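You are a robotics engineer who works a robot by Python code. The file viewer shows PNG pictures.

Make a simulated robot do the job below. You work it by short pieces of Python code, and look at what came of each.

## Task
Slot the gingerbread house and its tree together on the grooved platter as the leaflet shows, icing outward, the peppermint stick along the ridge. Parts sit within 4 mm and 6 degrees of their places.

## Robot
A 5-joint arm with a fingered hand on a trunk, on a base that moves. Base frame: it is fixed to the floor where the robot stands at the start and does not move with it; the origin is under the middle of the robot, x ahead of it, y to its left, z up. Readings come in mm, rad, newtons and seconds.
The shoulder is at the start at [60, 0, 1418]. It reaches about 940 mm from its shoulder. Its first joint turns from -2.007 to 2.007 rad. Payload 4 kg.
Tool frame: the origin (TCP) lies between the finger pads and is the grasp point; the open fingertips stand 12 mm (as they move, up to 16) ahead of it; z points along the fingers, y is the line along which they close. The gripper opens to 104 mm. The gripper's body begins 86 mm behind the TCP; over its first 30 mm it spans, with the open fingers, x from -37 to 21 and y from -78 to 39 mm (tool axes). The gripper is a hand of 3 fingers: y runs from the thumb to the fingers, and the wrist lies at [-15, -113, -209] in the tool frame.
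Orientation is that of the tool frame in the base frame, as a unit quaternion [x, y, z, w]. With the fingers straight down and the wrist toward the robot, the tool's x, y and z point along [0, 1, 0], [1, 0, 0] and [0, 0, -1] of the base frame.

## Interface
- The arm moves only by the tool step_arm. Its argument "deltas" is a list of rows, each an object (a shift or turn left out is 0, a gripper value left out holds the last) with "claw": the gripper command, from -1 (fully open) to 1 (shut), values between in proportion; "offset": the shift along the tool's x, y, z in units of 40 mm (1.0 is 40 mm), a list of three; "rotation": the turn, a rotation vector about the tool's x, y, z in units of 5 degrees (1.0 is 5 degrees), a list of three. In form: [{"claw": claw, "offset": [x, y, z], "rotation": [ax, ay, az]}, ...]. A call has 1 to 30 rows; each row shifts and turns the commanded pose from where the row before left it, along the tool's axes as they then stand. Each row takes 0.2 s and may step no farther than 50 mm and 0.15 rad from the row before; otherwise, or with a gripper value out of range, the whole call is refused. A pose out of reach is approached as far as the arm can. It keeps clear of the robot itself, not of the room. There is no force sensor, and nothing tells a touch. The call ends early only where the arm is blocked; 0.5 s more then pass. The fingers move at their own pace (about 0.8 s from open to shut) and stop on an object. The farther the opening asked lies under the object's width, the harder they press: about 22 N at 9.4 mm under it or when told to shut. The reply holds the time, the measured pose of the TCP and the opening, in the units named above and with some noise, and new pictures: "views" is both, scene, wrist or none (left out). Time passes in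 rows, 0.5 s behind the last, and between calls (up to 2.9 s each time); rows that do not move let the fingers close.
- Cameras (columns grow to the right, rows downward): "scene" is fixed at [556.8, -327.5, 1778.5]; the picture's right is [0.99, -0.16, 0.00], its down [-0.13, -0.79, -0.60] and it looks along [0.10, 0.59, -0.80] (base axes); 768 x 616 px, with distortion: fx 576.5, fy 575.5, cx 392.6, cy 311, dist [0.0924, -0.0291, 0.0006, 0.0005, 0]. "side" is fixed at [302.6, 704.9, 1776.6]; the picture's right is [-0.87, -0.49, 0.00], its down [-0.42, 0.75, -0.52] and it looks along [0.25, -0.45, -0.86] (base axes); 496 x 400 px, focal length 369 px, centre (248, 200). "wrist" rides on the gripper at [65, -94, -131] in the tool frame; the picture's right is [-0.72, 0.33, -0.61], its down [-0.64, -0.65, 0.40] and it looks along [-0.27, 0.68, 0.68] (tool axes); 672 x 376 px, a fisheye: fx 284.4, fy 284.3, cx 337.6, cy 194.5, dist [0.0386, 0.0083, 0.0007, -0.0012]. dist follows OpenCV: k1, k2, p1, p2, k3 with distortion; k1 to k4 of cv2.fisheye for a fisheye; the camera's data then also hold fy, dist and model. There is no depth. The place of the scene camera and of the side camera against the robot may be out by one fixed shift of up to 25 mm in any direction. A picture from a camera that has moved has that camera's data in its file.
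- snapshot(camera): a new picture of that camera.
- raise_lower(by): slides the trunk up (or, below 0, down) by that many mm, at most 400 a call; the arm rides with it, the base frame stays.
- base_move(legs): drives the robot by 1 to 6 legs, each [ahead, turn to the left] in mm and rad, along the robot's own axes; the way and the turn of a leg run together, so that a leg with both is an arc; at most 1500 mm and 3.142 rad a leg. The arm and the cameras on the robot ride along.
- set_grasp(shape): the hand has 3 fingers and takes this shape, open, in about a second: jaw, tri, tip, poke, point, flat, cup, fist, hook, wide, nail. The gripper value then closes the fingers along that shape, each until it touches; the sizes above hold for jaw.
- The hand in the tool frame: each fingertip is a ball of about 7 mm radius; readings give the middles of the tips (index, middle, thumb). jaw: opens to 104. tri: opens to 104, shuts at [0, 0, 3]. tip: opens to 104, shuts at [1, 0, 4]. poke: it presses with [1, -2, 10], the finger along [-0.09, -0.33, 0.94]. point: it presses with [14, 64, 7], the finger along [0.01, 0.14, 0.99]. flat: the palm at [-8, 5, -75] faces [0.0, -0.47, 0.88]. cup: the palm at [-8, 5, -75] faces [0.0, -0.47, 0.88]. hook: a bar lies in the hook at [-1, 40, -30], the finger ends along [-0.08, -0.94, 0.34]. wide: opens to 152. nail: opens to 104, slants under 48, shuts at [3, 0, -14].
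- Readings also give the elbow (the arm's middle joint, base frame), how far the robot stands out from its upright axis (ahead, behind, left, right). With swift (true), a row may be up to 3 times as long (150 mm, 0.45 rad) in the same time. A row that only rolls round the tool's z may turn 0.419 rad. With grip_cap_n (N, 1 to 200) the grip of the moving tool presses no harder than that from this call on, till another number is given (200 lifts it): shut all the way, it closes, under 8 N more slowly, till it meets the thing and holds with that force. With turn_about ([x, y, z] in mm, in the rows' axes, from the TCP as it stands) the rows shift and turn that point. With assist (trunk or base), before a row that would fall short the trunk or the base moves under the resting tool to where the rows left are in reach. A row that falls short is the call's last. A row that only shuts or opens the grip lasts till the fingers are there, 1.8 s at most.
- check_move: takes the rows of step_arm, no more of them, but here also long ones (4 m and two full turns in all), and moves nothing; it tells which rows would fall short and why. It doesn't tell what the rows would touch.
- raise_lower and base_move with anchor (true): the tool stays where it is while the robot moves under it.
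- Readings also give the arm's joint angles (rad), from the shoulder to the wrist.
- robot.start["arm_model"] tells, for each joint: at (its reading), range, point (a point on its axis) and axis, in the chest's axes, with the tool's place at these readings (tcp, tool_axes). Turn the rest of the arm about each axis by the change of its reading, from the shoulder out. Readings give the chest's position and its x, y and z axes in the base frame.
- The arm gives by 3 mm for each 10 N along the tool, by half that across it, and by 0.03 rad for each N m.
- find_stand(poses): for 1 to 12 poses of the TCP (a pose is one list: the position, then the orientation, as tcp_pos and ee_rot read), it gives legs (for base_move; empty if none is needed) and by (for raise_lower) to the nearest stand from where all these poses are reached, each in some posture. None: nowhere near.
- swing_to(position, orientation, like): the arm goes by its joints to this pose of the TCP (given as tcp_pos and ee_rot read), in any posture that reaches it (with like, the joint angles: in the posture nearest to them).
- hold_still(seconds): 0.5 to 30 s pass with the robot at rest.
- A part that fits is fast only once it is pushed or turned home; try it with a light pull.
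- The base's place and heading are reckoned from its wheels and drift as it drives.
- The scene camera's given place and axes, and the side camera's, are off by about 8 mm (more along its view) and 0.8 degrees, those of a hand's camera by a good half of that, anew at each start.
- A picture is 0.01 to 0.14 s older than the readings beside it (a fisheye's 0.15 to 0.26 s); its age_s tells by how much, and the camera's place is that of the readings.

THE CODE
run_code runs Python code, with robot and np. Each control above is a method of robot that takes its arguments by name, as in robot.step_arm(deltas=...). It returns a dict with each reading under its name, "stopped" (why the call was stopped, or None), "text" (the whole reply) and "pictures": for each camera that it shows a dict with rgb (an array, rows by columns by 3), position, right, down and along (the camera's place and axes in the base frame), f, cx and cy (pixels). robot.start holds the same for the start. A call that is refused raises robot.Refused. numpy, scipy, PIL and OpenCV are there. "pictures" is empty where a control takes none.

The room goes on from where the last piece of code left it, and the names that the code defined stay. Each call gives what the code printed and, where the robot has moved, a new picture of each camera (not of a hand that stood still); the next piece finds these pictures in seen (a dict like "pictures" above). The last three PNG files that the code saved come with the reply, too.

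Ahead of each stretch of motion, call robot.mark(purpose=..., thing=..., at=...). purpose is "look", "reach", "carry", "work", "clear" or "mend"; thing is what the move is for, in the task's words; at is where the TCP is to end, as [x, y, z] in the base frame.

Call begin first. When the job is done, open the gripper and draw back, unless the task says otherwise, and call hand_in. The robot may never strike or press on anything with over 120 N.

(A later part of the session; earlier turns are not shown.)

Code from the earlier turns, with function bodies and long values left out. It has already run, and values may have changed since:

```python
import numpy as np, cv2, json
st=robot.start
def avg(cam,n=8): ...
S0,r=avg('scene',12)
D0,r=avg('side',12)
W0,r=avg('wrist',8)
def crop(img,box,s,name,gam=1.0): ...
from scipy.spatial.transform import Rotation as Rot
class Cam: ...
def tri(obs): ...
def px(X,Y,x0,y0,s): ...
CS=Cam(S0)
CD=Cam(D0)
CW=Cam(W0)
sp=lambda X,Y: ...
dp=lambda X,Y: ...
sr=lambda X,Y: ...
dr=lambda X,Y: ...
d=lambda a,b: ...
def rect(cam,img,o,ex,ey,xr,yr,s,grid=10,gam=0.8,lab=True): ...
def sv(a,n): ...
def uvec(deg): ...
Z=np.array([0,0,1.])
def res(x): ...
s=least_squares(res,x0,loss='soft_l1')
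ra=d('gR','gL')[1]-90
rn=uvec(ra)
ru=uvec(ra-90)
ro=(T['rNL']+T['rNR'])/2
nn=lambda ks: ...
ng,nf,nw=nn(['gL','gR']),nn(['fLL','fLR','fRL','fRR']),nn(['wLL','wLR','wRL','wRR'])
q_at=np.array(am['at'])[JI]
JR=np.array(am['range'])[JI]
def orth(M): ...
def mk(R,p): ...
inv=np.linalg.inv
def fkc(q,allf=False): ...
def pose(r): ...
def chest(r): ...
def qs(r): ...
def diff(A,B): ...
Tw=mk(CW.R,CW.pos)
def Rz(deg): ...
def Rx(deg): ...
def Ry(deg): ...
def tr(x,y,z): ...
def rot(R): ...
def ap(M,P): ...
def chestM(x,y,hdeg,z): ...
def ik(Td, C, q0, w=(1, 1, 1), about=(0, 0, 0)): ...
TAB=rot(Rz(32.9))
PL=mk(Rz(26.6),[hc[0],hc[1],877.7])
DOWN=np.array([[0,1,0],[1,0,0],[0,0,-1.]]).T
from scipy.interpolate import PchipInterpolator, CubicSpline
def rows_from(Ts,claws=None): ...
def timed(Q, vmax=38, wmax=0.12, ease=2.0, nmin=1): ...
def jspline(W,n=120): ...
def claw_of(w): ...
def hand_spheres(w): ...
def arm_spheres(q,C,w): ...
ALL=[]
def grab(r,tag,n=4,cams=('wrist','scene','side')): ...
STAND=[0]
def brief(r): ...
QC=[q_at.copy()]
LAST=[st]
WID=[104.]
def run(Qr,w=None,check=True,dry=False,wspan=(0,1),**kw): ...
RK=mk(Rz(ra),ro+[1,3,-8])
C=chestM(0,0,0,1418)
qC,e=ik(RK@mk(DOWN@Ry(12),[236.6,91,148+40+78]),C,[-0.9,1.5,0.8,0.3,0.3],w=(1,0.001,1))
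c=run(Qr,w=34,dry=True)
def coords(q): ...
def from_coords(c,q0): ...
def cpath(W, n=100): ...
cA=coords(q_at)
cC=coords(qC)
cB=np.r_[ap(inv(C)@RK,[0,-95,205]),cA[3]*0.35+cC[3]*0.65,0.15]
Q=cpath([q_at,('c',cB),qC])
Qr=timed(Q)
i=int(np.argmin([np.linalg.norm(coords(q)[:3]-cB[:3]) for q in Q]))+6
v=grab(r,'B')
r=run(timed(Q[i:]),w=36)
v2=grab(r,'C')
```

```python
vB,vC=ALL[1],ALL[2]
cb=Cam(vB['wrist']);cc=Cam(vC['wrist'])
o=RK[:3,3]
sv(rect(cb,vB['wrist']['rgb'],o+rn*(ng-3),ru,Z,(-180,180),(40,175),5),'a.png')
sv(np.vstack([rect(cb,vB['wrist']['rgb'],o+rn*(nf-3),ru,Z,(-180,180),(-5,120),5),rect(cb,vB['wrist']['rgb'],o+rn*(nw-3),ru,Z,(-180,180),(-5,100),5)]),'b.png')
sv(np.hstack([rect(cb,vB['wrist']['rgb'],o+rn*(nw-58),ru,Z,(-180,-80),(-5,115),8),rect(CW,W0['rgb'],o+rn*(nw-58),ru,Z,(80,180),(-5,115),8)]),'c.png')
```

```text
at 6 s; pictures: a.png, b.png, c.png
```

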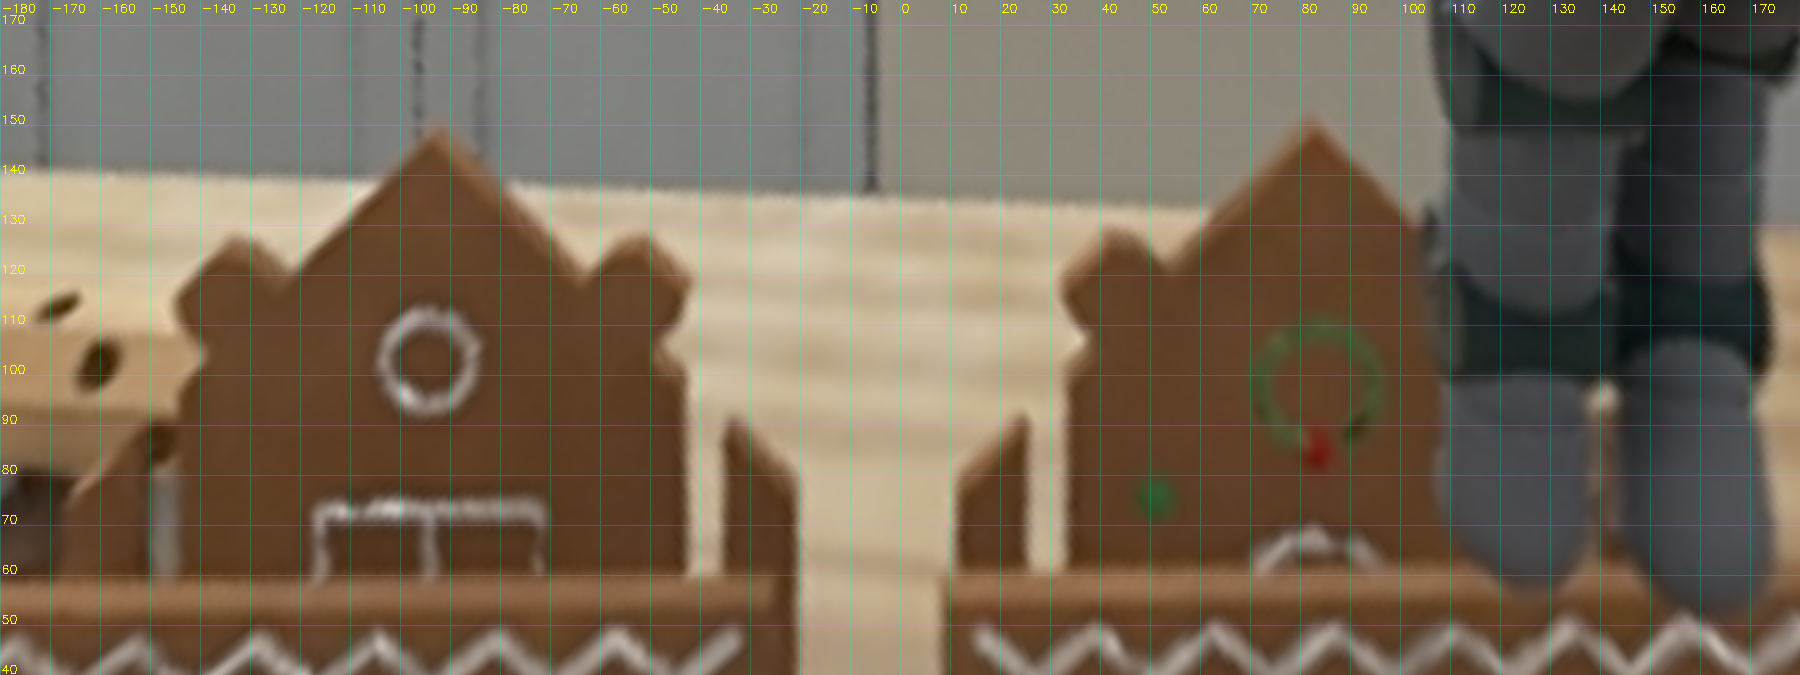

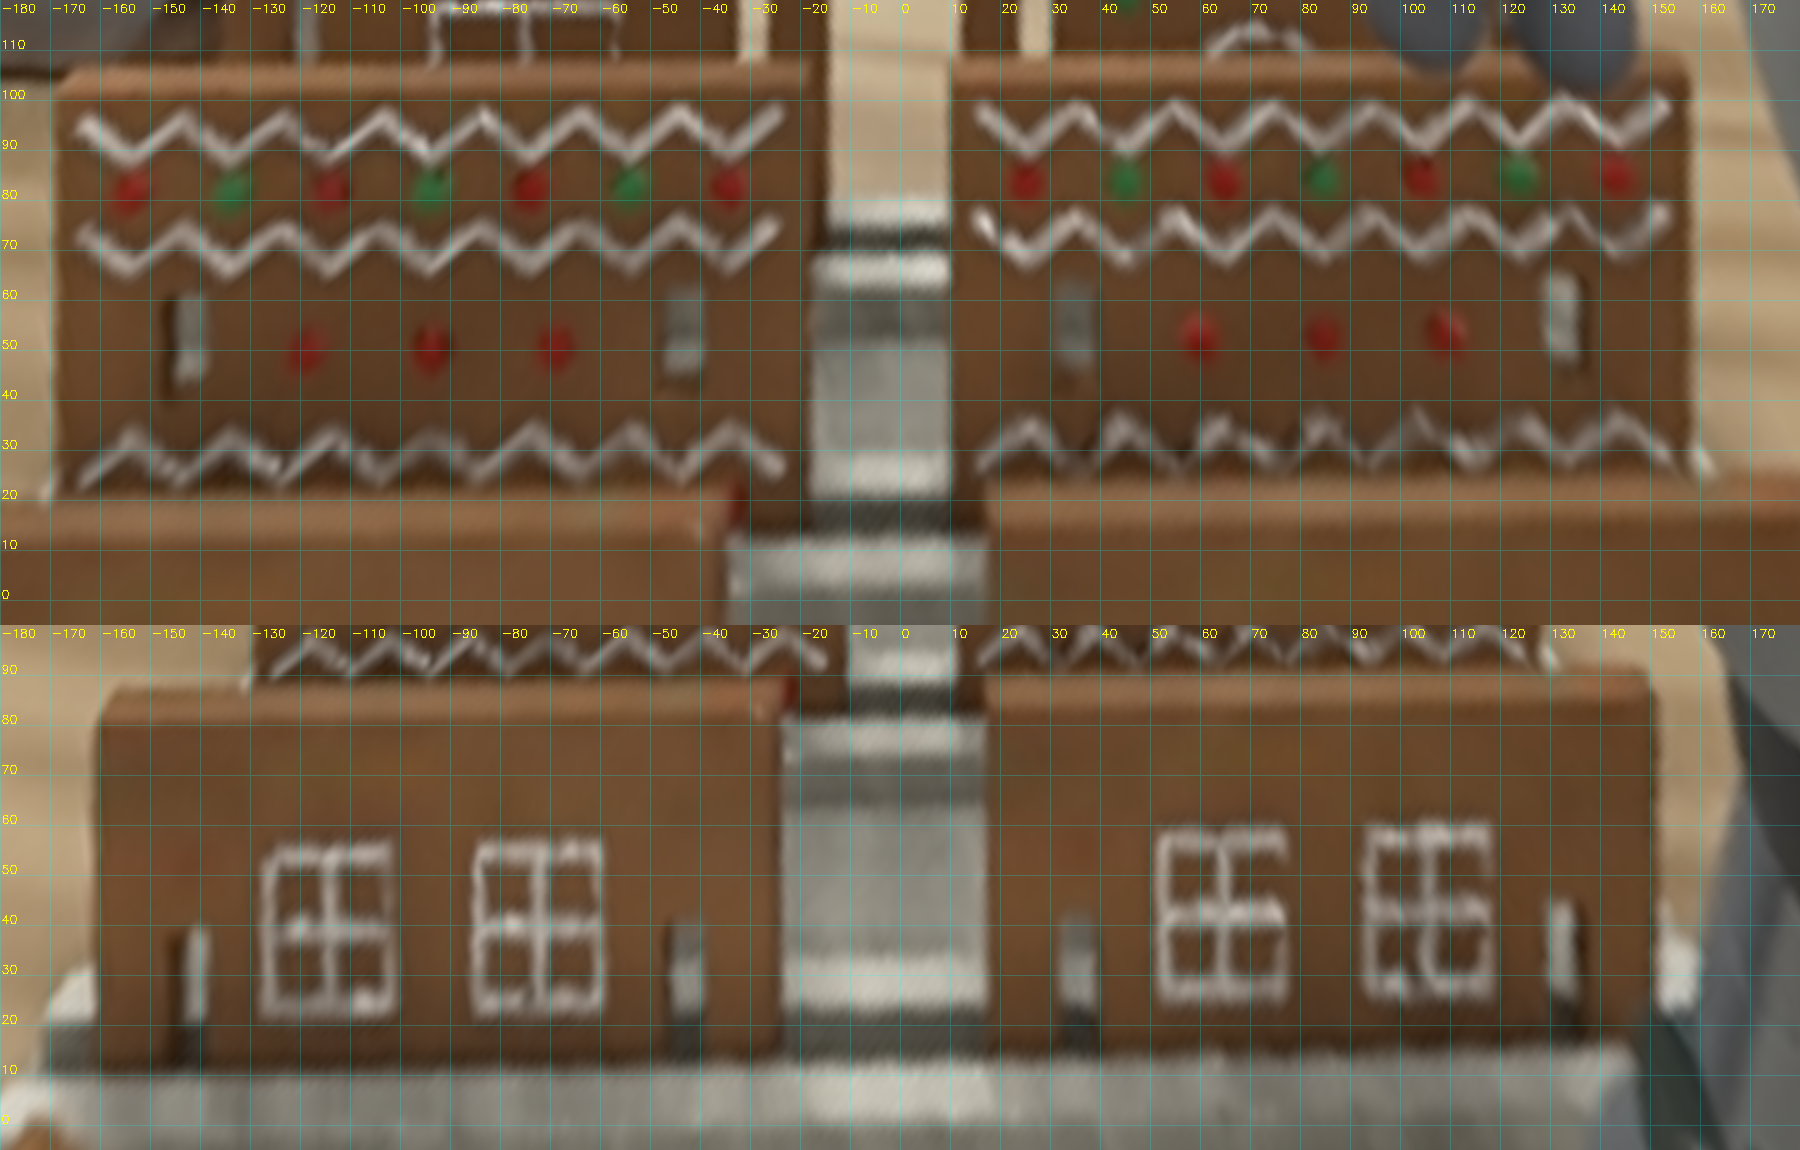

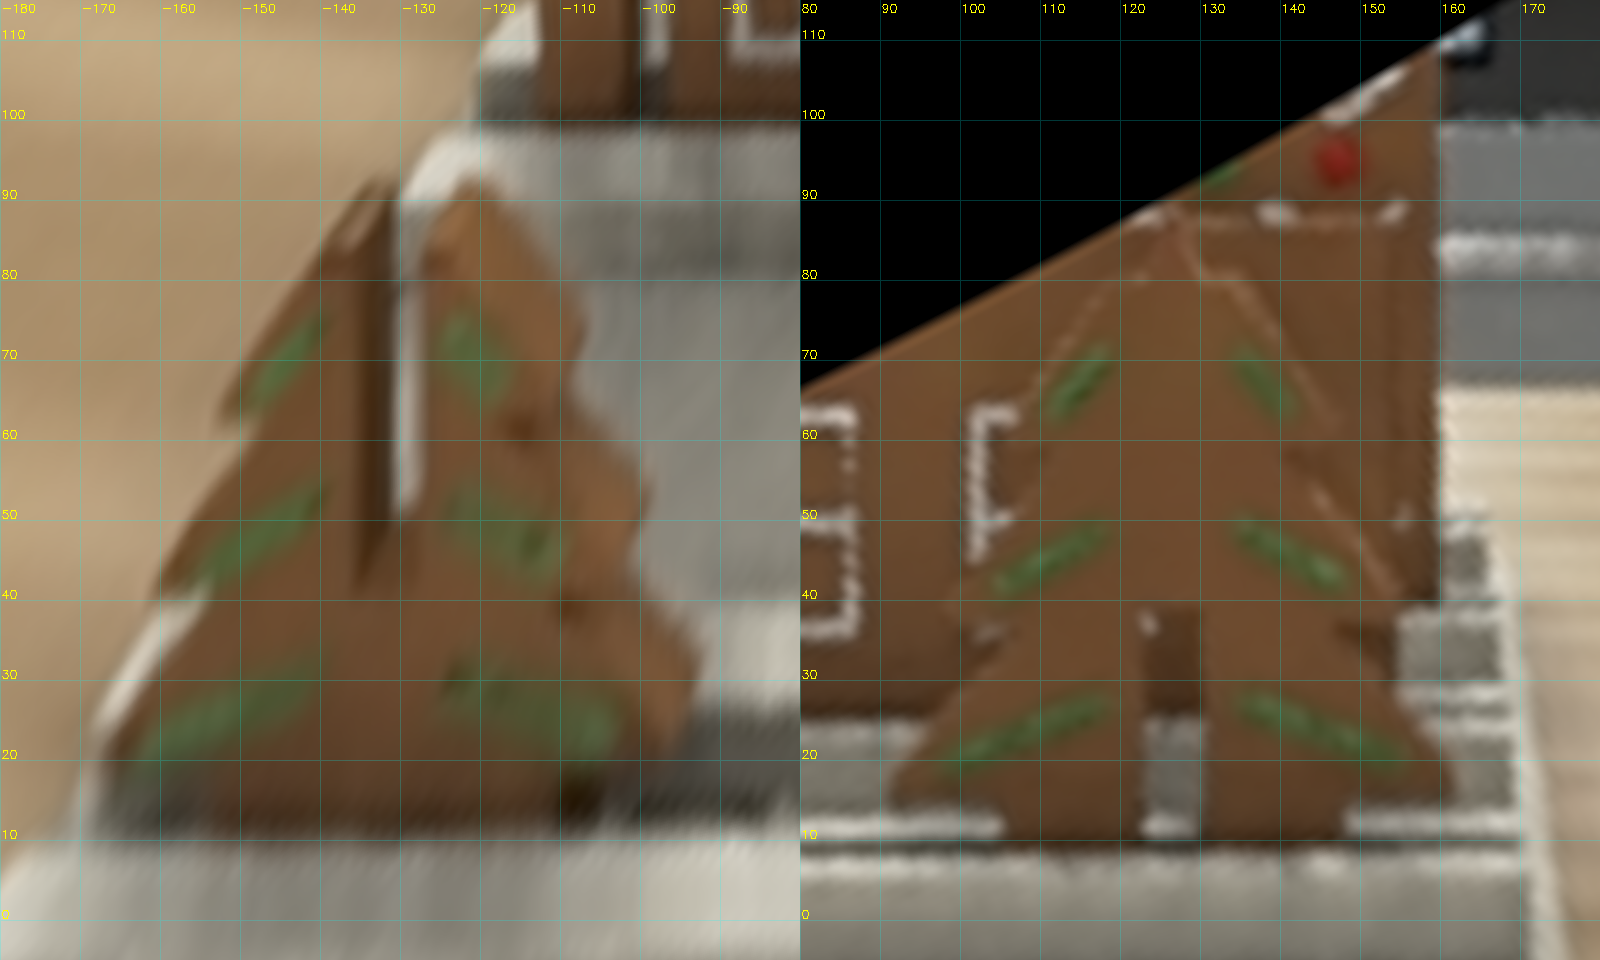

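```python
src=r'''
import numpy as np, cv2, copy
from scipy.spatial.transform import Rotation as Rot
from scipy.ndimage import map_coordinates, gaussian_filter1d
from scipy.spatial import cKDTree
PAR={};PRI={}
def par(n,v,s):
    PAR[n]=np.array(v,float).ravel().copy(); PRI[n]=(PAR[n].copy(),np.broadcast_to(np.array(s,float),PAR[n].shape).copy())
def ex(d):
    M=np.eye(4);M[:3,:3]=cv2.Rodrigues(np.radians(np.asarray(d[3:6],float)))[0];M[:3,3]=d[:3];return M
def mirror(h):  # half outline with y>=0 from the bottom up
    h=np.array(h,float); m=h[::-1]*[-1,1]
    if abs(h[-1,0])<1e-9: m=m[1:]
    if abs(h[0,0])<1e-9: m=m[:-1]
    return np.vstack([h,m])
def rectp(y0,y1,z0,z1): return np.array([[y1,z0],[y1,z1],[y0,z1],[y0,z0]],float)
# a solid: (x0,x1,[outline ccw, holes cw],use)
def s_gable():
    w,p,e,s,b,ta,tb,th=PAR['gable']; sw=PAR['slot'][0]; t=PAR['thick'][0]/2
    d=np.array([w,e-p]);d/=np.linalg.norm(d);n=np.array([-d[1],d[0]]);P=np.array([0,p]); zs=lambda y:p+(e-p)*y/w; c=1.5
    h=[[w,0],[w,e],[s+sw,zs(s+sw)],[s+sw,b],[s-sw,b],[s-sw,zs(s-sw)],P+d*tb,P+d*tb+n*(th-c),P+d*(tb-c)+n*th,P+d*(ta+c)+n*th,P+d*ta+n*(th-c),P+d*ta,P]
    return [(-t,t,[mirror(h)],1)]
def s_wall():
    l,h,s,d=PAR['wall']; sw=PAR['slot'][0]; t=PAR['thick'][0]/2
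    return [(-t,t,[mirror([[s-sw,0],[s-sw,d],[s+sw,d],[s+sw,0],[l,0],[l,h]])],1)]
def s_roof():
    l,h,s,sw,z0,z1=PAR['roof']; t=PAR['thick'][0]/2
    return [(-t,t,[rectp(-l,l,0,h),rectp(s-sw,s+sw,z0,z1)[::-1],rectp(-s-sw,-s+sw,z0,z1)[::-1]],1)]
def tree_h():
    a,z1,o1,i1,z2,o2,i2,z3,o3,i3,z4,d,tw,tz=PAR['tree']
    return [[a,0],[a,z1],[o1,z1],[i1,z2],[o2,z2],[i2,z3],[o3,z3],[i3,z4]],d,z4,tw,tz
def s_treeA():
    h,d,z4,tw,tz=tree_h(); sw=PAR['slot'][0]; t=PAR['thick'][0]/2
    return [(-t,t,[mirror(h+[[sw,z4],[sw,d]])],1)]
def s_treeB():
    h,d,z4,tw,tz=tree_h(); sw=PAR['slot'][0]; t=PAR['thick'][0]/2
    return [(-t,t,[mirror([[sw,d],[sw,0]]+h+[[tw,z4],[0,tz]])],1)]
def s_rack():
    hw,dep,th,x0,dx,g,rw,rh,rl=PAR['rackd']; S=[(0,dep,[rectp(-hw,hw,-th,0)],1)]
    for i in range(4):
        x=x0+i*dx; S+=[(x-g-rw,x-g,[rectp(-rl,rl,0,rh)],2),(x+g,x+g+rw,[rectp(-rl,rl,0,rh)],2)]
    return S
def s_plat():
    xn,xf,yl,yr,th=PAR['platd']; gx,g,rw,rh,rl,sy,sw,sl,sh=PAR['groove']; tx,ty,t0,t1,t2=PAR['tgroove']
    S=[(xn,xf,[rectp(yr,yl,-th,0)],1)]
    for x in(-gx,gx):
        S+=[(x-g-rw,x-g,[rectp(-rl,rl,0,rh)],2),(x+g,x+g+rw,[rectp(-rl,rl,0,rh)],2),(x-sl,x+sl,[rectp(sy,sy+sw,0,sh)],2),(x-sl,x+sl,[rectp(-sy-sw,-sy,0,sh)],2)]
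    for a,b in((t0,t1),(-t1,-t0)):
        S+=[(tx-g-rw,tx-g,[rectp(ty+a,ty+b,0,rh)],2),(tx+g,tx+g+rw,[rectp(ty+a,ty+b,0,rh)],2)]
    S+=[(tx-sl,tx+sl,[rectp(ty+t2,ty+t2+sw,0,sh)],2),(tx-sl,tx+sl,[rectp(ty-t2-sw,ty-t2,0,sh)],2)]
    return S
SH={'G1':s_gable,'G2':s_gable,'W1':s_wall,'W2':s_wall,'R1':s_roof,'R2':s_roof,'TA':s_treeA,'TB':s_treeB,'rack':s_rack,'plat':s_plat}
def edges(S,normals=False):
    A=[];B=[];N1=[];N2=[];U=[]
    for x0,x1,polys,use in S:
        for p in polys:
            n=len(p); q=np.roll(p,-1,0); f=lambda x,pp:np.c_[np.full(n,x),pp]
            A+=[f(x0,p),f(x1,p),f(x0,p)];B+=[f(x0,q),f(x1,q),f(x1,p)]
            if normals:
                d=q-p; d/=np.linalg.norm(d,axis=1,keepdims=True)+1e-9; sn=np.c_[np.zeros(n),d[:,1],-d[:,0]]
                e=np.tile([1.,0,0],(n,1)); N1+=[-e,e,sn];N2+=[sn,sn,np.roll(sn,1,0)];U+=[np.full(3*n,use)]
    if normals: return np.vstack(A),np.vstack(B),np.vstack(N1),np.vstack(N2),np.concatenate(U)
    return np.vstack(A),np.vstack(B)
def inpoly(pts,polys):
    ins=np.zeros(len(pts),bool)
    for p in polys:
        q=np.roll(p,-1,0); y=pts[:,1:2]; c=((p[:,1]>y)!=(q[:,1]>y))&(pts[:,0:1]<(q[:,0]-p[:,0])*(y-p[:,1])/(q[:,1]-p[:,1]+1e-12)+p[:,0])
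        ins^=(c.sum(1)%2==1)
    return ins
def hidden(S,o,P,eps=0.8):
    D=P-o; L=np.linalg.norm(D,axis=1); D=D/L[:,None]; D[np.abs(D)<1e-9]=1e-9; H=np.zeros(len(P),bool)
    for x0,x1,polys,use in S:
        lo=np.r_[x0,polys[0].min(0)]+0.1;hi=np.r_[x1,polys[0].max(0)]-0.1
        t1=(lo-o)/D;t2=(hi-o)/D; a=np.minimum(t1,t2).max(1); b=np.minimum(np.maximum(t1,t2).min(1),L-eps); m=np.where((b>a)&(b>0)&~H)[0]
        if len(m)==0: continue
        if len(polys)==1 and len(polys[0])==4: H[m]=True; continue
        for s in np.linspace(0.02,0.98,7):
            t=a[m]+(b[m]-a[m])*s; H[m]|=inpoly((o+D[m]*t[:,None])[:,1:],polys)
    return H
'''
exec(src)
par('thick',[6],0.5);par('slot',[3.8],0.5)
par('gable',[73,147,74,54.5,42,43,63,11],2);par('wall',[67,81,49.5,41],2);par('roof',[73.5,101,49.5,4,40,62],2)
par('tree',[22,16,36,21,38,28,14,60,20,8,82,41,4,90],2)
par('rackd',[177,258,6,73.5,54.5,3.8,6,10,173],3);par('platd',[-97,97,101.5,-200.7,8],3)
par('groove',[49.4,3.8,5,7,40,74.3,5,9,7],1.5);par('tgroove',[-34.6,-152.6,7,23,23.6],2)
par('scene',np.zeros(6),[18,18,18,.7,.7,.7]);par('side',np.zeros(6),[18,18,18,.7,.7,.7]);par('mount',np.zeros(6),[4,4,4,.5,.5,.5])
PAR['scene'][:]=s.x[:6]+[1,3,-8,0,0,0];PAR['side'][:]=s.x[6:12]+[1,3,-8,0,0,0]
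MOUNT=mk(orth((inv(pose(st))@Tw)[:3,:3]),[65,-94,-131])
Ms=[inv(pose(v_['r']))@mk(Cam(v_['wrist']).R,v_['wrist']['position']) for v_ in ALL]
MOUNT=mk(orth(np.mean([m[:3,:3] for m in Ms],0)),[65.4,-94,-131])
POSE={}
def defpose(key,parent,M,sig):
    POSE[key]=(parent,M.copy()); par(key,np.zeros(6),sig)
defpose('rack','world',RK,[20,20,20,.02,.02,3]);defpose('plat','world',PL,[20,20,20,.02,.02,3])
for k,x,y in (('G1',237,92),('G2',237,-86),('R1',182.5,-86),('R2',182.5,92),('W1',128,-86),('W2',128,92),('TA',73.5,132),('TB',73.5,-127)):
    defpose(k+'@rack','rack',tr(x,y,0),[1.0,5,0.05,0.02,2,0.5])
WHERE={k:k+'@rack' for k in SH}; WHERE['rack']='rack';WHERE['plat']='plat'
par('stand0',np.zeros(3),1e-4); STANDC={0:np.zeros(3)}
def standM(k):
    d=PAR['stand%d'%k]; c=STANDC[k]; return tr(d[0]+c[0],d[1]+c[1],0)@rot(Rz(d[2]))@tr(-c[0],-c[1],0)
def reg(v):
    v['id']=[i for i,u in enumerate(ALL) if u is v][0]; v['where']=dict(WHERE); c=Cam(v['wrist']); v['tool0']=mk(c.R,c.pos)@inv(MOUNT)
    par('v%d'%v['id'],np.zeros(6),[.5,.5,.5,.08,.08,.08]); v['obs']={}
for v_ in ALL: reg(v_)
def toolW(v): return standM(v['stand'])@v['tool0']@ex(PAR['v%d'%v['id']])
def poseW(key,v=None):
    if key=='world': return np.eye(4)
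    if key=='tool': return toolW(v)
    p,M=POSE[key]; return poseW(p,v)@M@ex(PAR[key])
def camW(v,c):
    if c=='scene': return CS.moved(PAR['scene'])
    if c=='side': return CD.moved(PAR['side'])
    M=toolW(v)@MOUNT@ex(PAR['mount']); k=copy.copy(CW); k.pos=M[:3,3]; k.R=M[:3,:3]; return k
hm=np.zeros((376,672),np.uint8)
cv2.fillPoly(hm,[np.int32([[412,143],[428,131],[470,140],[530,158],[590,186],[605,203],[640,180],[672,178],[672,376],[536,376],[490,335],[468,290],[425,315],[380,332],[352,322],[342,300],[352,262],[372,226],[400,203]])],1)
HM=hm
def robot_hidden(v,c,cam,P,uv):
    r=v['r']; ft=np.array(r['fingertips']); w=(ft[0,1]+ft[1,1])/2-ft[2,1]-15
    if c=='wrist':
        H=HM[np.clip(uv[:,1].astype(int),0,375),np.clip(uv[:,0].astype(int),0,671)]>0
        S=hand_spheres(w)[:28].copy(); S[:,3]+=2; S[:,:3]=ap(toolW(v),S[:,:3])
    else:
        H=np.zeros(len(P),bool); S=arm_spheres(qs(r),standM(v['stand'])@chest(r),w); S[:,3]+=4
    D=P-cam.pos;L=np.linalg.norm(D,axis=1);D=D/L[:,None]; Cc=S[:,:3]-cam.pos; t=D@Cc.T; d2=(Cc**2).sum(1)-t**2
    return H|((d2<S[:,3]**2)&(t<L[:,None]+2)&(t>0)).any(1)
def samples(v,c,step=2.0,objs=None,margin=1.5):
    cam=camW(v,c); out=[]; So={k:SH[k]() for k in v['where']}; Mo={k:poseW(v['where'][k],v) for k in So}; h,w=v[c]['rgb'].shape[:2]
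    for k in (objs or So):
        A,B,N1,N2,U=edges(So[k],True); M=Mo[k]; o=ap(inv(M),cam.pos)
        f1=((o-A)*N1).sum(1)>0; f2=((o-A)*N2).sum(1)>0
        Lp=np.linalg.norm(cam.proj(ap(M,A))-cam.proj(ap(M,B)),axis=1); Lp=np.minimum(Lp,700); I=[];Tt=[]
        for i in np.where((f1|f2)&(Lp>2*margin))[0]:
            n=max(1,int((Lp[i]-2*margin)/step)); I+=[i]*n; Tt+=list((margin+(np.arange(n)+.5)/n*(Lp[i]-2*margin))/Lp[i])
        if not I: continue
        I=np.array(I);Tt=np.array(Tt); Pl=A[I]+(B-A)[I]*Tt[:,None]; P=ap(M,Pl); uv=cam.proj(P)
        ok=(uv[:,0]>5)&(uv[:,0]<w-6)&(uv[:,1]>5)&(uv[:,1]<h-6)&((P-cam.pos)@cam.R[:,2]>10)
        if c=='wrist': ok&=np.hypot(uv[:,0]-336,uv[:,1]-190)<322
        for j in So:
            m=np.where(ok)[0]
            if len(m): Mi=inv(Mo[j]); ok[m]&=~hidden(So[j],ap(Mi,cam.pos),ap(Mi,P[m]))
        ok&=~robot_hidden(v,c,cam,P,uv)
        dl=(B-A)[I];dl/=np.linalg.norm(dl,axis=1,keepdims=True); tg=cam.proj(ap(M,Pl+dl*0.2))-uv; tg/=np.linalg.norm(tg,axis=1,keepdims=True)+1e-12
        if ok.any(): out.append(dict(k=k,I=I[ok],t=Tt[ok],uv=uv[ok],n=np.c_[tg[ok,1],-tg[ok,0]],sil=(f1^f2)[I][ok],use=U[I][ok],P=P[ok]))
    return out
def draw(v,c,box=None,s=3,name=None,gam=0.8,objs=None,obs=False):
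    img=v[c]['rgb']; h,w=img.shape[:2]; sm=samples(v,c,step=1.2,margin=0.3)
    if box is None or isinstance(box,list):
        uv=np.vstack([o['uv'] for o in sm if box is None or o['k'] in box]); lo=np.maximum(uv.min(0)-10,0).astype(int);hi=np.minimum(uv.max(0)+10,[w,h]).astype(int); box=(lo[0],lo[1],hi[0],hi[1])
    x0,y0,x1,y1=box; s=s or min(1700/(x1-x0),1200/(y1-y0))
    a=cv2.resize(np.asarray(img,np.float32)[y0:y1,x0:x1],None,fx=s,fy=s,interpolation=cv2.INTER_CUBIC); a=(255*(np.clip(a,0,255)/255)**gam).astype(np.uint8).copy()
    for o in sm:
        if objs is not None and o['k'] not in objs: continue
        for p in (o['uv']-[x0,y0]+.5)*s-.5: cv2.circle(a,(int(p[0]*16),int(p[1]*16)),12,(0,255,255) if o['k'] not in('rack','plat') else (255,0,255),-1,cv2.LINE_AA,4)
    if obs:
        for o in v['obs'].get(c,[]):
            for p in (o['m']-[x0,y0]+.5)*s-.5: cv2.circle(a,(int(p[0]*16),int(p[1]*16)),14,(255,255,0),-1,cv2.LINE_AA,4)
    if name: sv(a,name)
    return a
draw(vB,'wrist',None,0,'a.png');draw(vC,'wrist',None,0,'b.png');draw(ALL[0],'scene',None,0,'c.png');
```

```text
at 6 s; pictures: a.png, b.png, c.png
```

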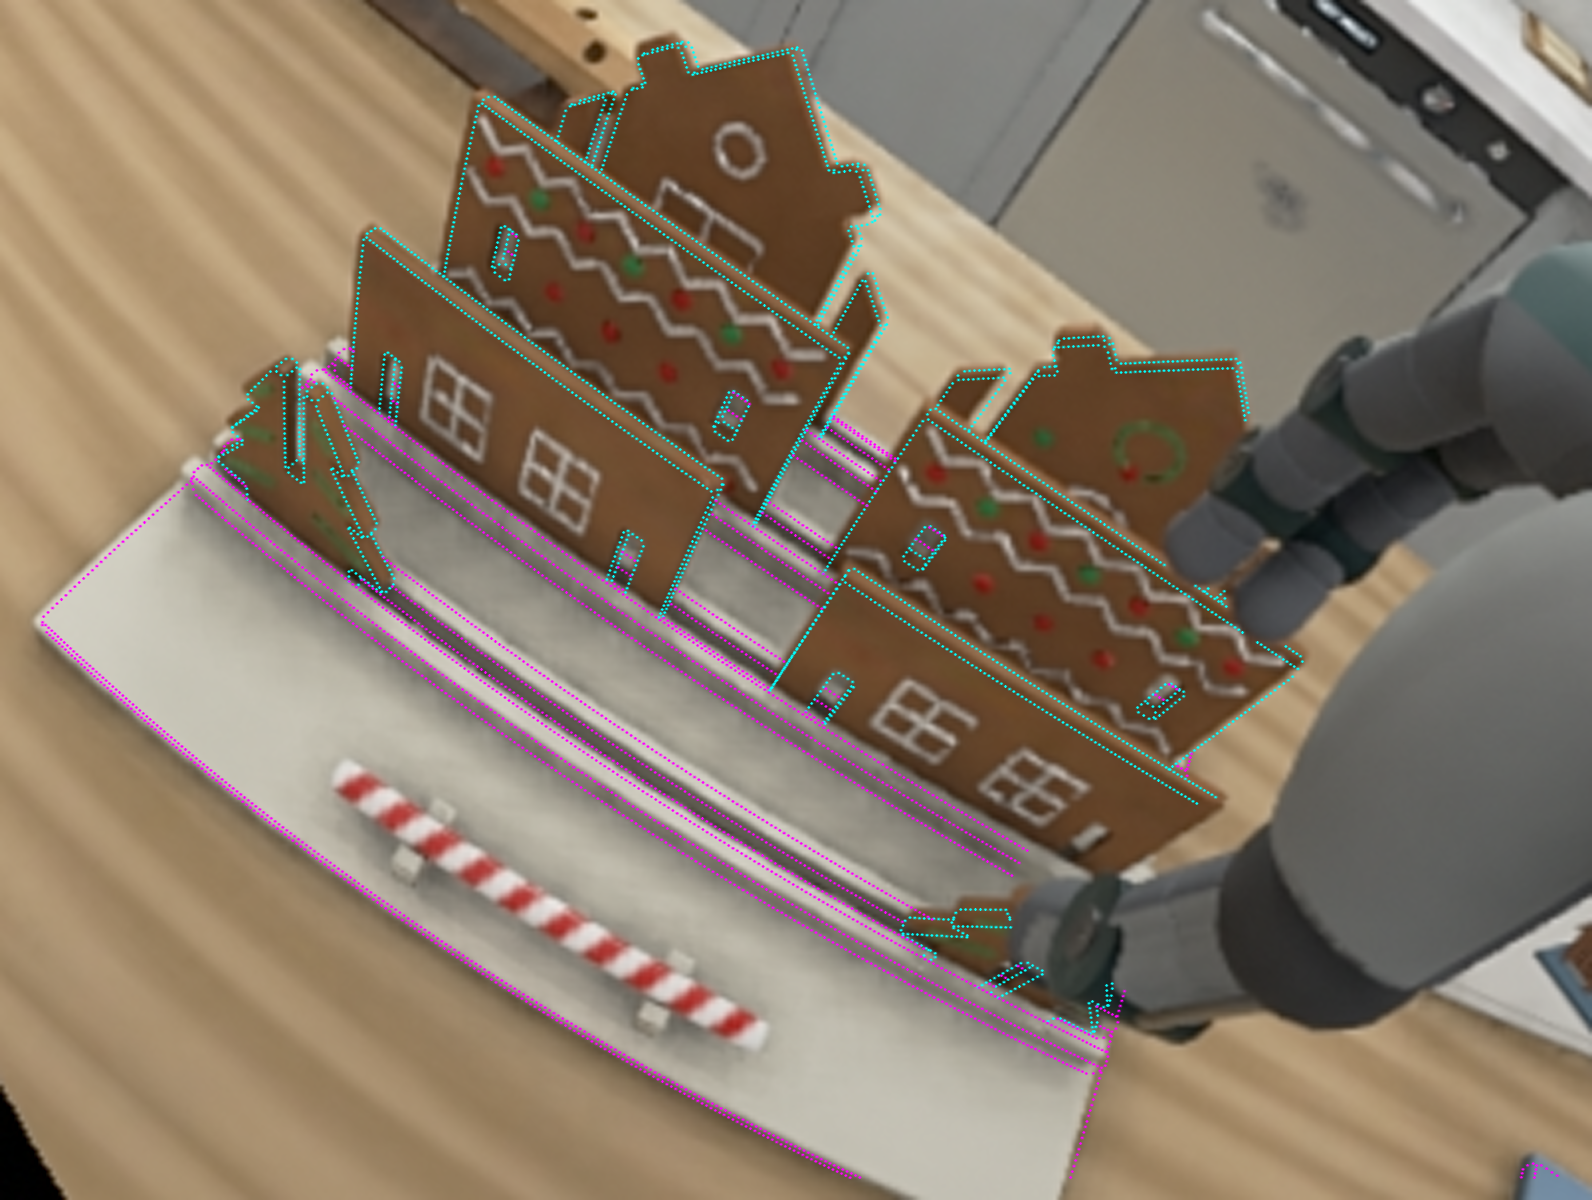

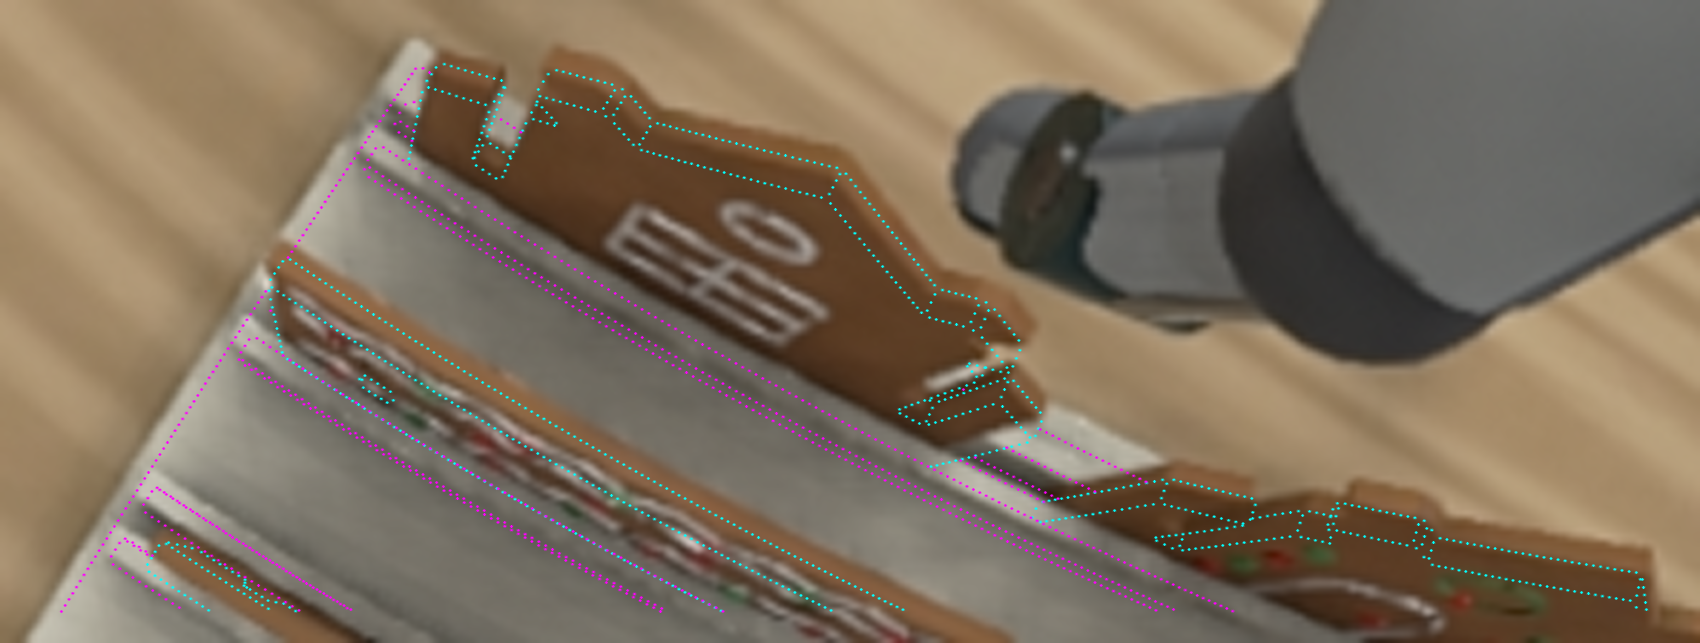

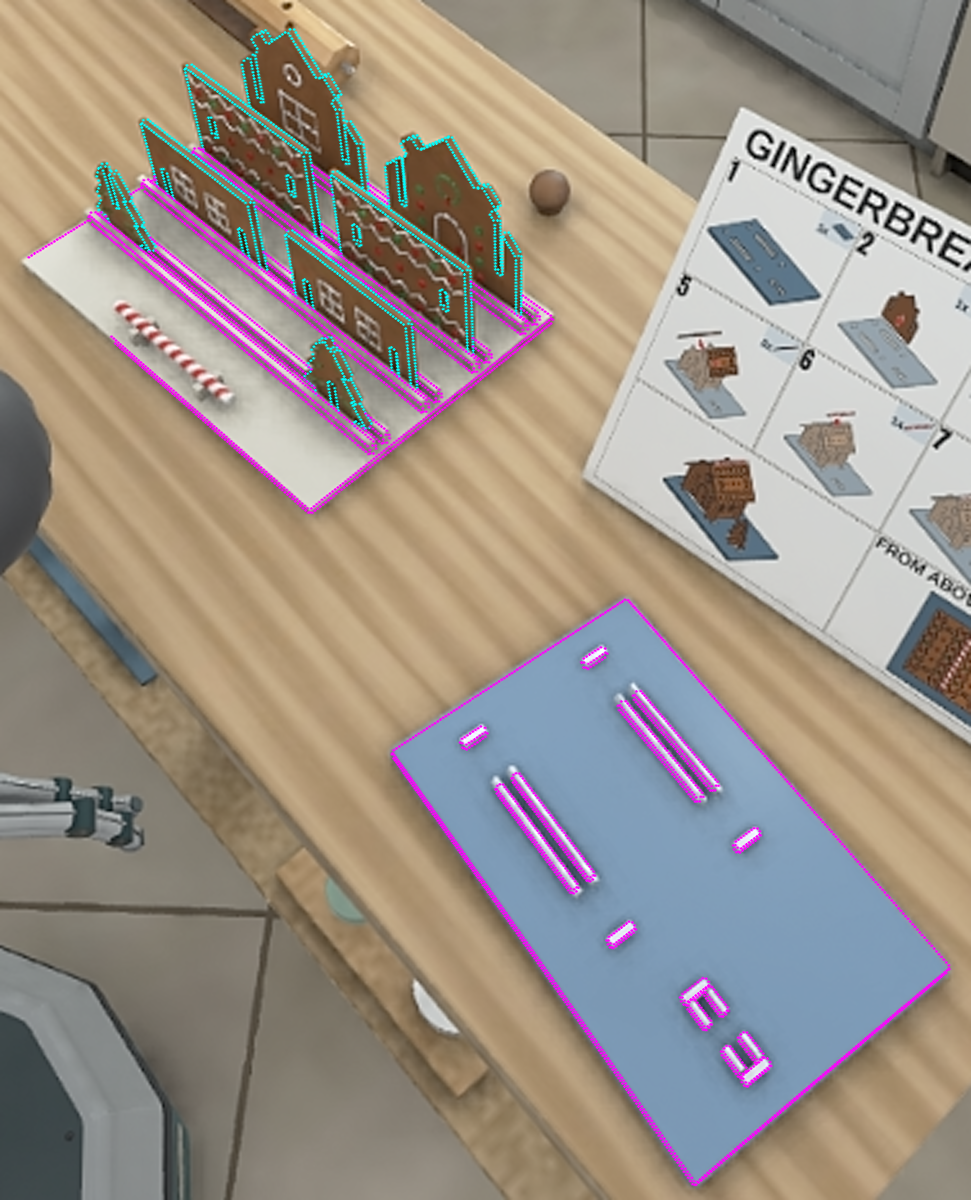

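```python
def brown(img):
    a=np.asarray(img,np.float32); R,G,B=a[...,0],a[...,1],a[...,2]; s=R+G+B+1
    return np.clip(((R-G)/s-0.085)/0.03+0.5,0,1)*np.clip((R-25)/20,0,1)
def measure(v,c,R=2.0,coarse=False,objs=None,step=2.0,sep=2.2,mincon=5):
    cam=camW(v,c); sm=samples(v,c,step=step); dense=samples(v,c,step=0.7,margin=0.2)
    if not dense: v['obs'][c]=[]; return
    du=np.vstack([o['uv'] for o in dense]); dn=np.vstack([o['n'] for o in dense]); did=np.concatenate([o['I']+1000*j for j,o in enumerate(dense)]); dsil=np.concatenate([o['sil'] for o in dense]); ki={o['k']:j for j,o in enumerate(dense)}
    tree=cKDTree(du); img=np.asarray(v[c]['rgb'],np.float32); out=[]
    for o in sm:
        k=o['k']
        if objs is not None and k not in objs: continue
        if k not in ki: continue
        A,B,N1,N2,U=edges(SH[k](),True); M=poseW(v['where'][k],v); uv=o['uv']; n=o['n'].copy()
        od=cam.proj(o['P']+0.2*(N1+N2)[o['I']]@M[:3,:3].T)-uv; n*=np.sign((od*n).sum(1)+1e-12)[:,None]
        ss=np.arange(-R-2,R+2.01,0.25); tg=np.c_[-n[:,1],n[:,0]]
        def prof(im):
            return np.mean([cv2.remap(im,*[(uv[:,j,None]+n[:,j,None]*ss+tg[:,j,None]*a).astype(np.float32) for j in(0,1)],cv2.INTER_CUBIC,borderMode=cv2.BORDER_REPLICATE) for a in(-1,0,1)],0)
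        ok=o['use']==1
        if coarse and k not in('rack','plat'):
            g=-gaussian_filter1d(prof(brown(img)),3,axis=1,order=1)*4*60; ok&=o['sil']
        else:
            p=gaussian_filter1d(prof(img),1.6,axis=1,order=1)*4; g=np.sqrt((p**2*[0.3,0.5,0.2]).sum(-1))
            if coarse: ok&=o['sil']
        sc_=g*np.exp(-0.5*(ss/R)**2); pk=(g>=np.roll(g,1,1))&(g>=np.roll(g,-1,1))&(np.abs(ss)<=R); sc_=np.where(pk,sc_,-1); j=sc_.argmax(1); ii=np.arange(len(j)); j=np.clip(j,1,len(ss)-2)
        g0,g1,g2=g[ii,j-1],g[ii,j],g[ii,j+1]; off=ss[j]+0.25*np.clip(0.5*(g0-g2)/(g0-2*g1+g2-1e-9),-1,1)
        ok&=(sc_.max(1)>0)&(g1>(12 if coarse else mincon)); sig=np.sqrt(0.22**2+(3.0/np.maximum(g1,1))**2)
        if not coarse:
            nb=tree.query_ball_point(uv,sep)
            for i in np.where(ok)[0]:
                q=np.array(nb[i],int); q=q[did[q]!=o['I'][i]+1000*ki[k]]
                if len(q)==0: continue
                q=q[np.abs(dn[q]@n[i])>0.6]
                if len(q)==0: continue
                if o['sil'][i] and not (dsil[q]&(did[q]//1000==ki[k])).any() and g1[i]>18: sig[i]*=2
                else: ok[i]=False
        else: sig[:]=1.0
        if ok.any(): out.append(dict(k=k,I=o['I'][ok],t=o['t'][ok],n=n[ok],m=(uv+n*off[:,None])[ok],sig=sig[ok],g=g1[ok],sil=o['sil'][ok]))
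    v['obs'][c]=out
SHP={'G':['gable','slot','thick'],'W':['wall','slot','thick'],'R':['roof','thick'],'T':['tree','slot','thick'],'r':['rackd'],'p':['platd','groove','tgroove']}
def deps(v,c,k):
    D=list(SHP[k[0]]); key=v['where'][k]; tool=(c=='wrist')
    while key not in('world','tool'): D.append(key); key=POSE[key][0]
    if key=='tool' or tool: D+=['v%d'%v['id'],'stand%d'%v['stand']]
    D.append('mount' if tool else c); return D
def resid(v,c,o,E=None):
    A,B=E or edges(SH[o['k']]()); P=ap(poseW(v['where'][o['k']],v),A[o['I']]+(B-A)[o['I']]*o['t'][:,None])
    return ((camW(v,c).proj(P)-o['m'])*o['n']).sum(1)
EXTRA=[]   # (function giving weighted residuals, names it depends on)
COV={}
def solve(VC,free=None,iters=3,infl=2.0,verbose=False,fixed=()):
    names=[]
    for v,c in VC:
        for o in v['obs'].get(c,[]): names+=deps(v,c,o['k'])
    names=[n for n in dict.fromkeys(names) if (free is None or free(n)) and n not in fixed]; ix={};N=0
    for n in names: ix[n]=np.arange(N,N+len(PAR[n])); N+=len(PAR[n])
    for it in range(iters):
        H=np.zeros((N,N));b=np.zeros(N)
        for n in names: H[ix[n],ix[n]]+=1/PRI[n][1]**2; b[ix[n]]+=(PAR[n]-PRI[n][0])/PRI[n][1]**2
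        def add(f,D,w=None):
            D=[n for n in dict.fromkeys(D) if n in ix]
            if not D: return
            r=f(None);J=[]
            for n in D:
                for j in range(len(PAR[n])):
                    PAR[n][j]+=1e-3; J.append((f(n)-r)/1e-3); PAR[n][j]-=1e-3
            J=np.array(J).T; W=w(r) if w else np.ones(len(r)); I=np.concatenate([ix[n] for n in D]); H[np.ix_(I,I)]+=J.T@(J*W[:,None]); b[I]+=J.T@(W*r)
        for v,c in VC:
            for o in v['obs'].get(c,[]):
                E=edges(SH[o['k']]()); shp=SHP[o['k'][0]]; cnt=np.bincount(o['I'])[o['I']]
                add(lambda n:resid(v,c,o,None if n in shp else E),deps(v,c,o['k']),lambda r:1/(o['sig']*infl)**2/(1+(r/(2*o['sig']))**2)/np.sqrt(1+cnt/12.))
        for f,D in EXTRA: add(lambda n:f(),D)
        Hi=np.linalg.inv(H); dx=-Hi@b
        for n in names: PAR[n]+=dx[ix[n]]; COV[n]=np.sqrt(np.diag(Hi))[ix[n]]
    if verbose:
        for v,c in VC:
            if v['obs'].get(c):
                r=np.concatenate([resid(v,c,o) for o in v['obs'][c]]); print(v['tag'],c,len(r),'med|r| %.2f'%np.median(np.abs(r)),end='; ')
        print()
def show(*ns):
    for n in ns: print(n,PAR[n].round(2),'+-',COV.get(n,np.zeros(1)).round(2))
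import time; t0=time.time()
VC=[(ALL[0],'wrist'),(vB,'wrist'),(vC,'wrist'),(ALL[0],'scene'),(ALL[0],'side'),(vC,'scene')]
for R in (7,5,3):
    for v,c in VC: measure(v,c,R if c=='wrist' else 2,coarse=True)
    solve(VC,free=lambda n:n in('mount','rack','plat','scene','side') or n[0]=='v',verbose=True)
for R in (2,1.5,1.5):
    for v,c in VC: measure(v,c,R)
    solve(VC,verbose=True,iters=2)
print(time.time()-t0); show(*PAR)
draw(vB,'wrist',None,0,'a.png');draw(vC,'wrist',None,0,'b.png');draw(ALL[0],'wrist',None,0,'c.png');
```

```text
start wrist 303 med|r| 1.23; B wrist 756 med|r| 0.55; C wrist 317 med|r| 0.73; start scene 758 med|r| 0.30; start side 573 med|r| 0.30; C scene 782 med|r| 0.29; 
start wrist 294 med|r| 1.02; B wrist 753 med|r| 0.51; C wrist 291 med|r| 0.56; start scene 774 med|r| 0.30; start side 575 med|r| 0.27; C scene 794 med|r| 0.29; 
start wrist 263 med|r| 0.79; B wrist 709 med|r| 0.46; C wrist 288 med|r| 0.52; start scene 795 med|r| 0.29; start side 573 med|r| 0.27; C scene 795 med|r| 0.29; 
start wrist 269 med|r| 0.22; B wrist 988 med|r| 0.15; C wrist 407 med|r| 0.21; start scene 992 med|r| 0.11; start side 594 med|r| 0.22; C scene 981 med|r| 0.11; 
start wrist 268 med|r| 0.20; B wrist 986 med|r| 0.12; C wrist 434 med|r| 0.20; start scene 960 med|r| 0.10; start side 692 med|r| 0.21; C scene 974 med|r| 0.09; 
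start wrist 268 med|r| 0.22; B wrist 1006 med|r| 0.13; C wrist 434 med|r| 0.21; start scene 954 med|r| 0.09; start side 692 med|r| 0.21; C scene 971 med|r| 0.09; 
23.960182905197144
thick [5.65] +- [0.06]
slot [3.85] +- [0.1]
gable [ 73.1  147.03  74.07  54.67  41.5   42.75  61.37  13.83] +- [0.2  0.52 0.54 0.16 1.47 0.31 0.32 0.22]
wall [68.12 81.51 49.74 39.98] +- [0.2  0.42 0.23 1.08]
roof [ 75.12 102.98  49.64   4.41  39.67  61.97] +- [0.16 0.4  0.25 0.25 0.66 1.39]
tree [21.54 15.7  37.8  21.15 40.45 29.08 14.03 61.95 21.41  8.28 82.77 41.18  4.02 90.01] +- [0.6  0.62 0.71 1.02 0.72 0.44 1.04 0.7  0.52 0.65 0.78 0.97 1.88 1.96]
rackd [177.01 261.16   4.78  73.5   54.5    3.8    6.    10.   173.  ] +- [0.28 0.43 0.43 3.   3.   3.   3.   3.   3.  ]
platd [ -98.6    98.56  104.05 -203.32    0.82] +- [2.12 2.12 2.13 2.14 0.69]
groove [49.4  3.8  5.   7.  40.  74.3  5.   9.   7. ] +- [1.5 1.5 1.5 1.5 1.5 1.5 1.5 1.5 1.5]
tgroove [ -34.6 -152.6    7.    23.    23.6] +- [2. 2. 2. 2. 2.]
scene [-6.48  2.26 -2.03  0.13  0.14 -0.11] +- [3.68 3.12 3.91 0.11 0.1  0.18]
side [ 3.08  7.6  -8.72 -0.14  0.19 -0.29] +- [2.83 2.83 3.63 0.12 0.14 0.18]
mount [ 1.5   4.04 -2.09  0.03  0.33  0.63] +- [2.04 3.07 2.21 0.13 0.15 0.12]
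rack [-0.14 -0.74  0.77  0.   -0.    0.07] +- [1.73 2.26 3.23 0.02 0.02 0.19]
plat [-1.8  -3.07 -0.37 -0.    0.   -0.39] +- [3.27 3.39 3.27 0.02 0.02 0.19]
G1@rack [ 0.55 -1.79  0.    0.   -0.03 -0.06] +- [0.43 0.28 0.05 0.02 0.19 0.12]
G2@rack [ 0.57 -2.73 -0.   -0.   -0.19  0.01] +- [0.44 0.3  0.05 0.02 0.19 0.14]
R1@rack [ 1.11 -2.61 -0.    0.   -0.64  0.05] +- [0.46 0.25 0.05 0.02 0.28 0.13]
R2@rack [ 0.56 -2.08  0.    0.   -0.36  0.05] +- [0.37 0.29 0.05 0.02 0.19 0.1 ]
W1@rack [ 0.53 -2.54 -0.   -0.   -0.21  0.04] +- [0.48 0.3  0.05 0.02 0.38 0.15]
W2@rack [ 0.62 -1.89  0.   -0.   -0.34 -0.03] +- [0.38 0.3  0.05 0.02 0.28 0.12]
TA@rack [ 0.35 -2.16  0.    0.   -0.19 -0.05] +- [0.43 0.42 0.05 0.02 0.4  0.34]
TB@rack [ 0.04 -1.22  0.    0.    0.19 -0.02] +- [0.44 0.3  0.05 0.02 0.49 0.35]
stand0 [ 0. -0.  0.] +- [0. 0. 0.]
v0 [ 0.32  0.02 -0.29 -0.02  0.09  0.03] +- [0.48 0.49 0.47 0.07 0.07 0.07]
v1 [-0.1   0.44 -0.   -0.07 -0.1  -0.09] +- [0.41 0.41 0.39 0.07 0.07 0.06]
v2 [-0.27 -0.52  0.28  0.08  0.02  0.07] +- [0.45 0.45 0.43 0.07 0.07 0.06]
at 6 s; pictures: a.png, b.png, c.png
```

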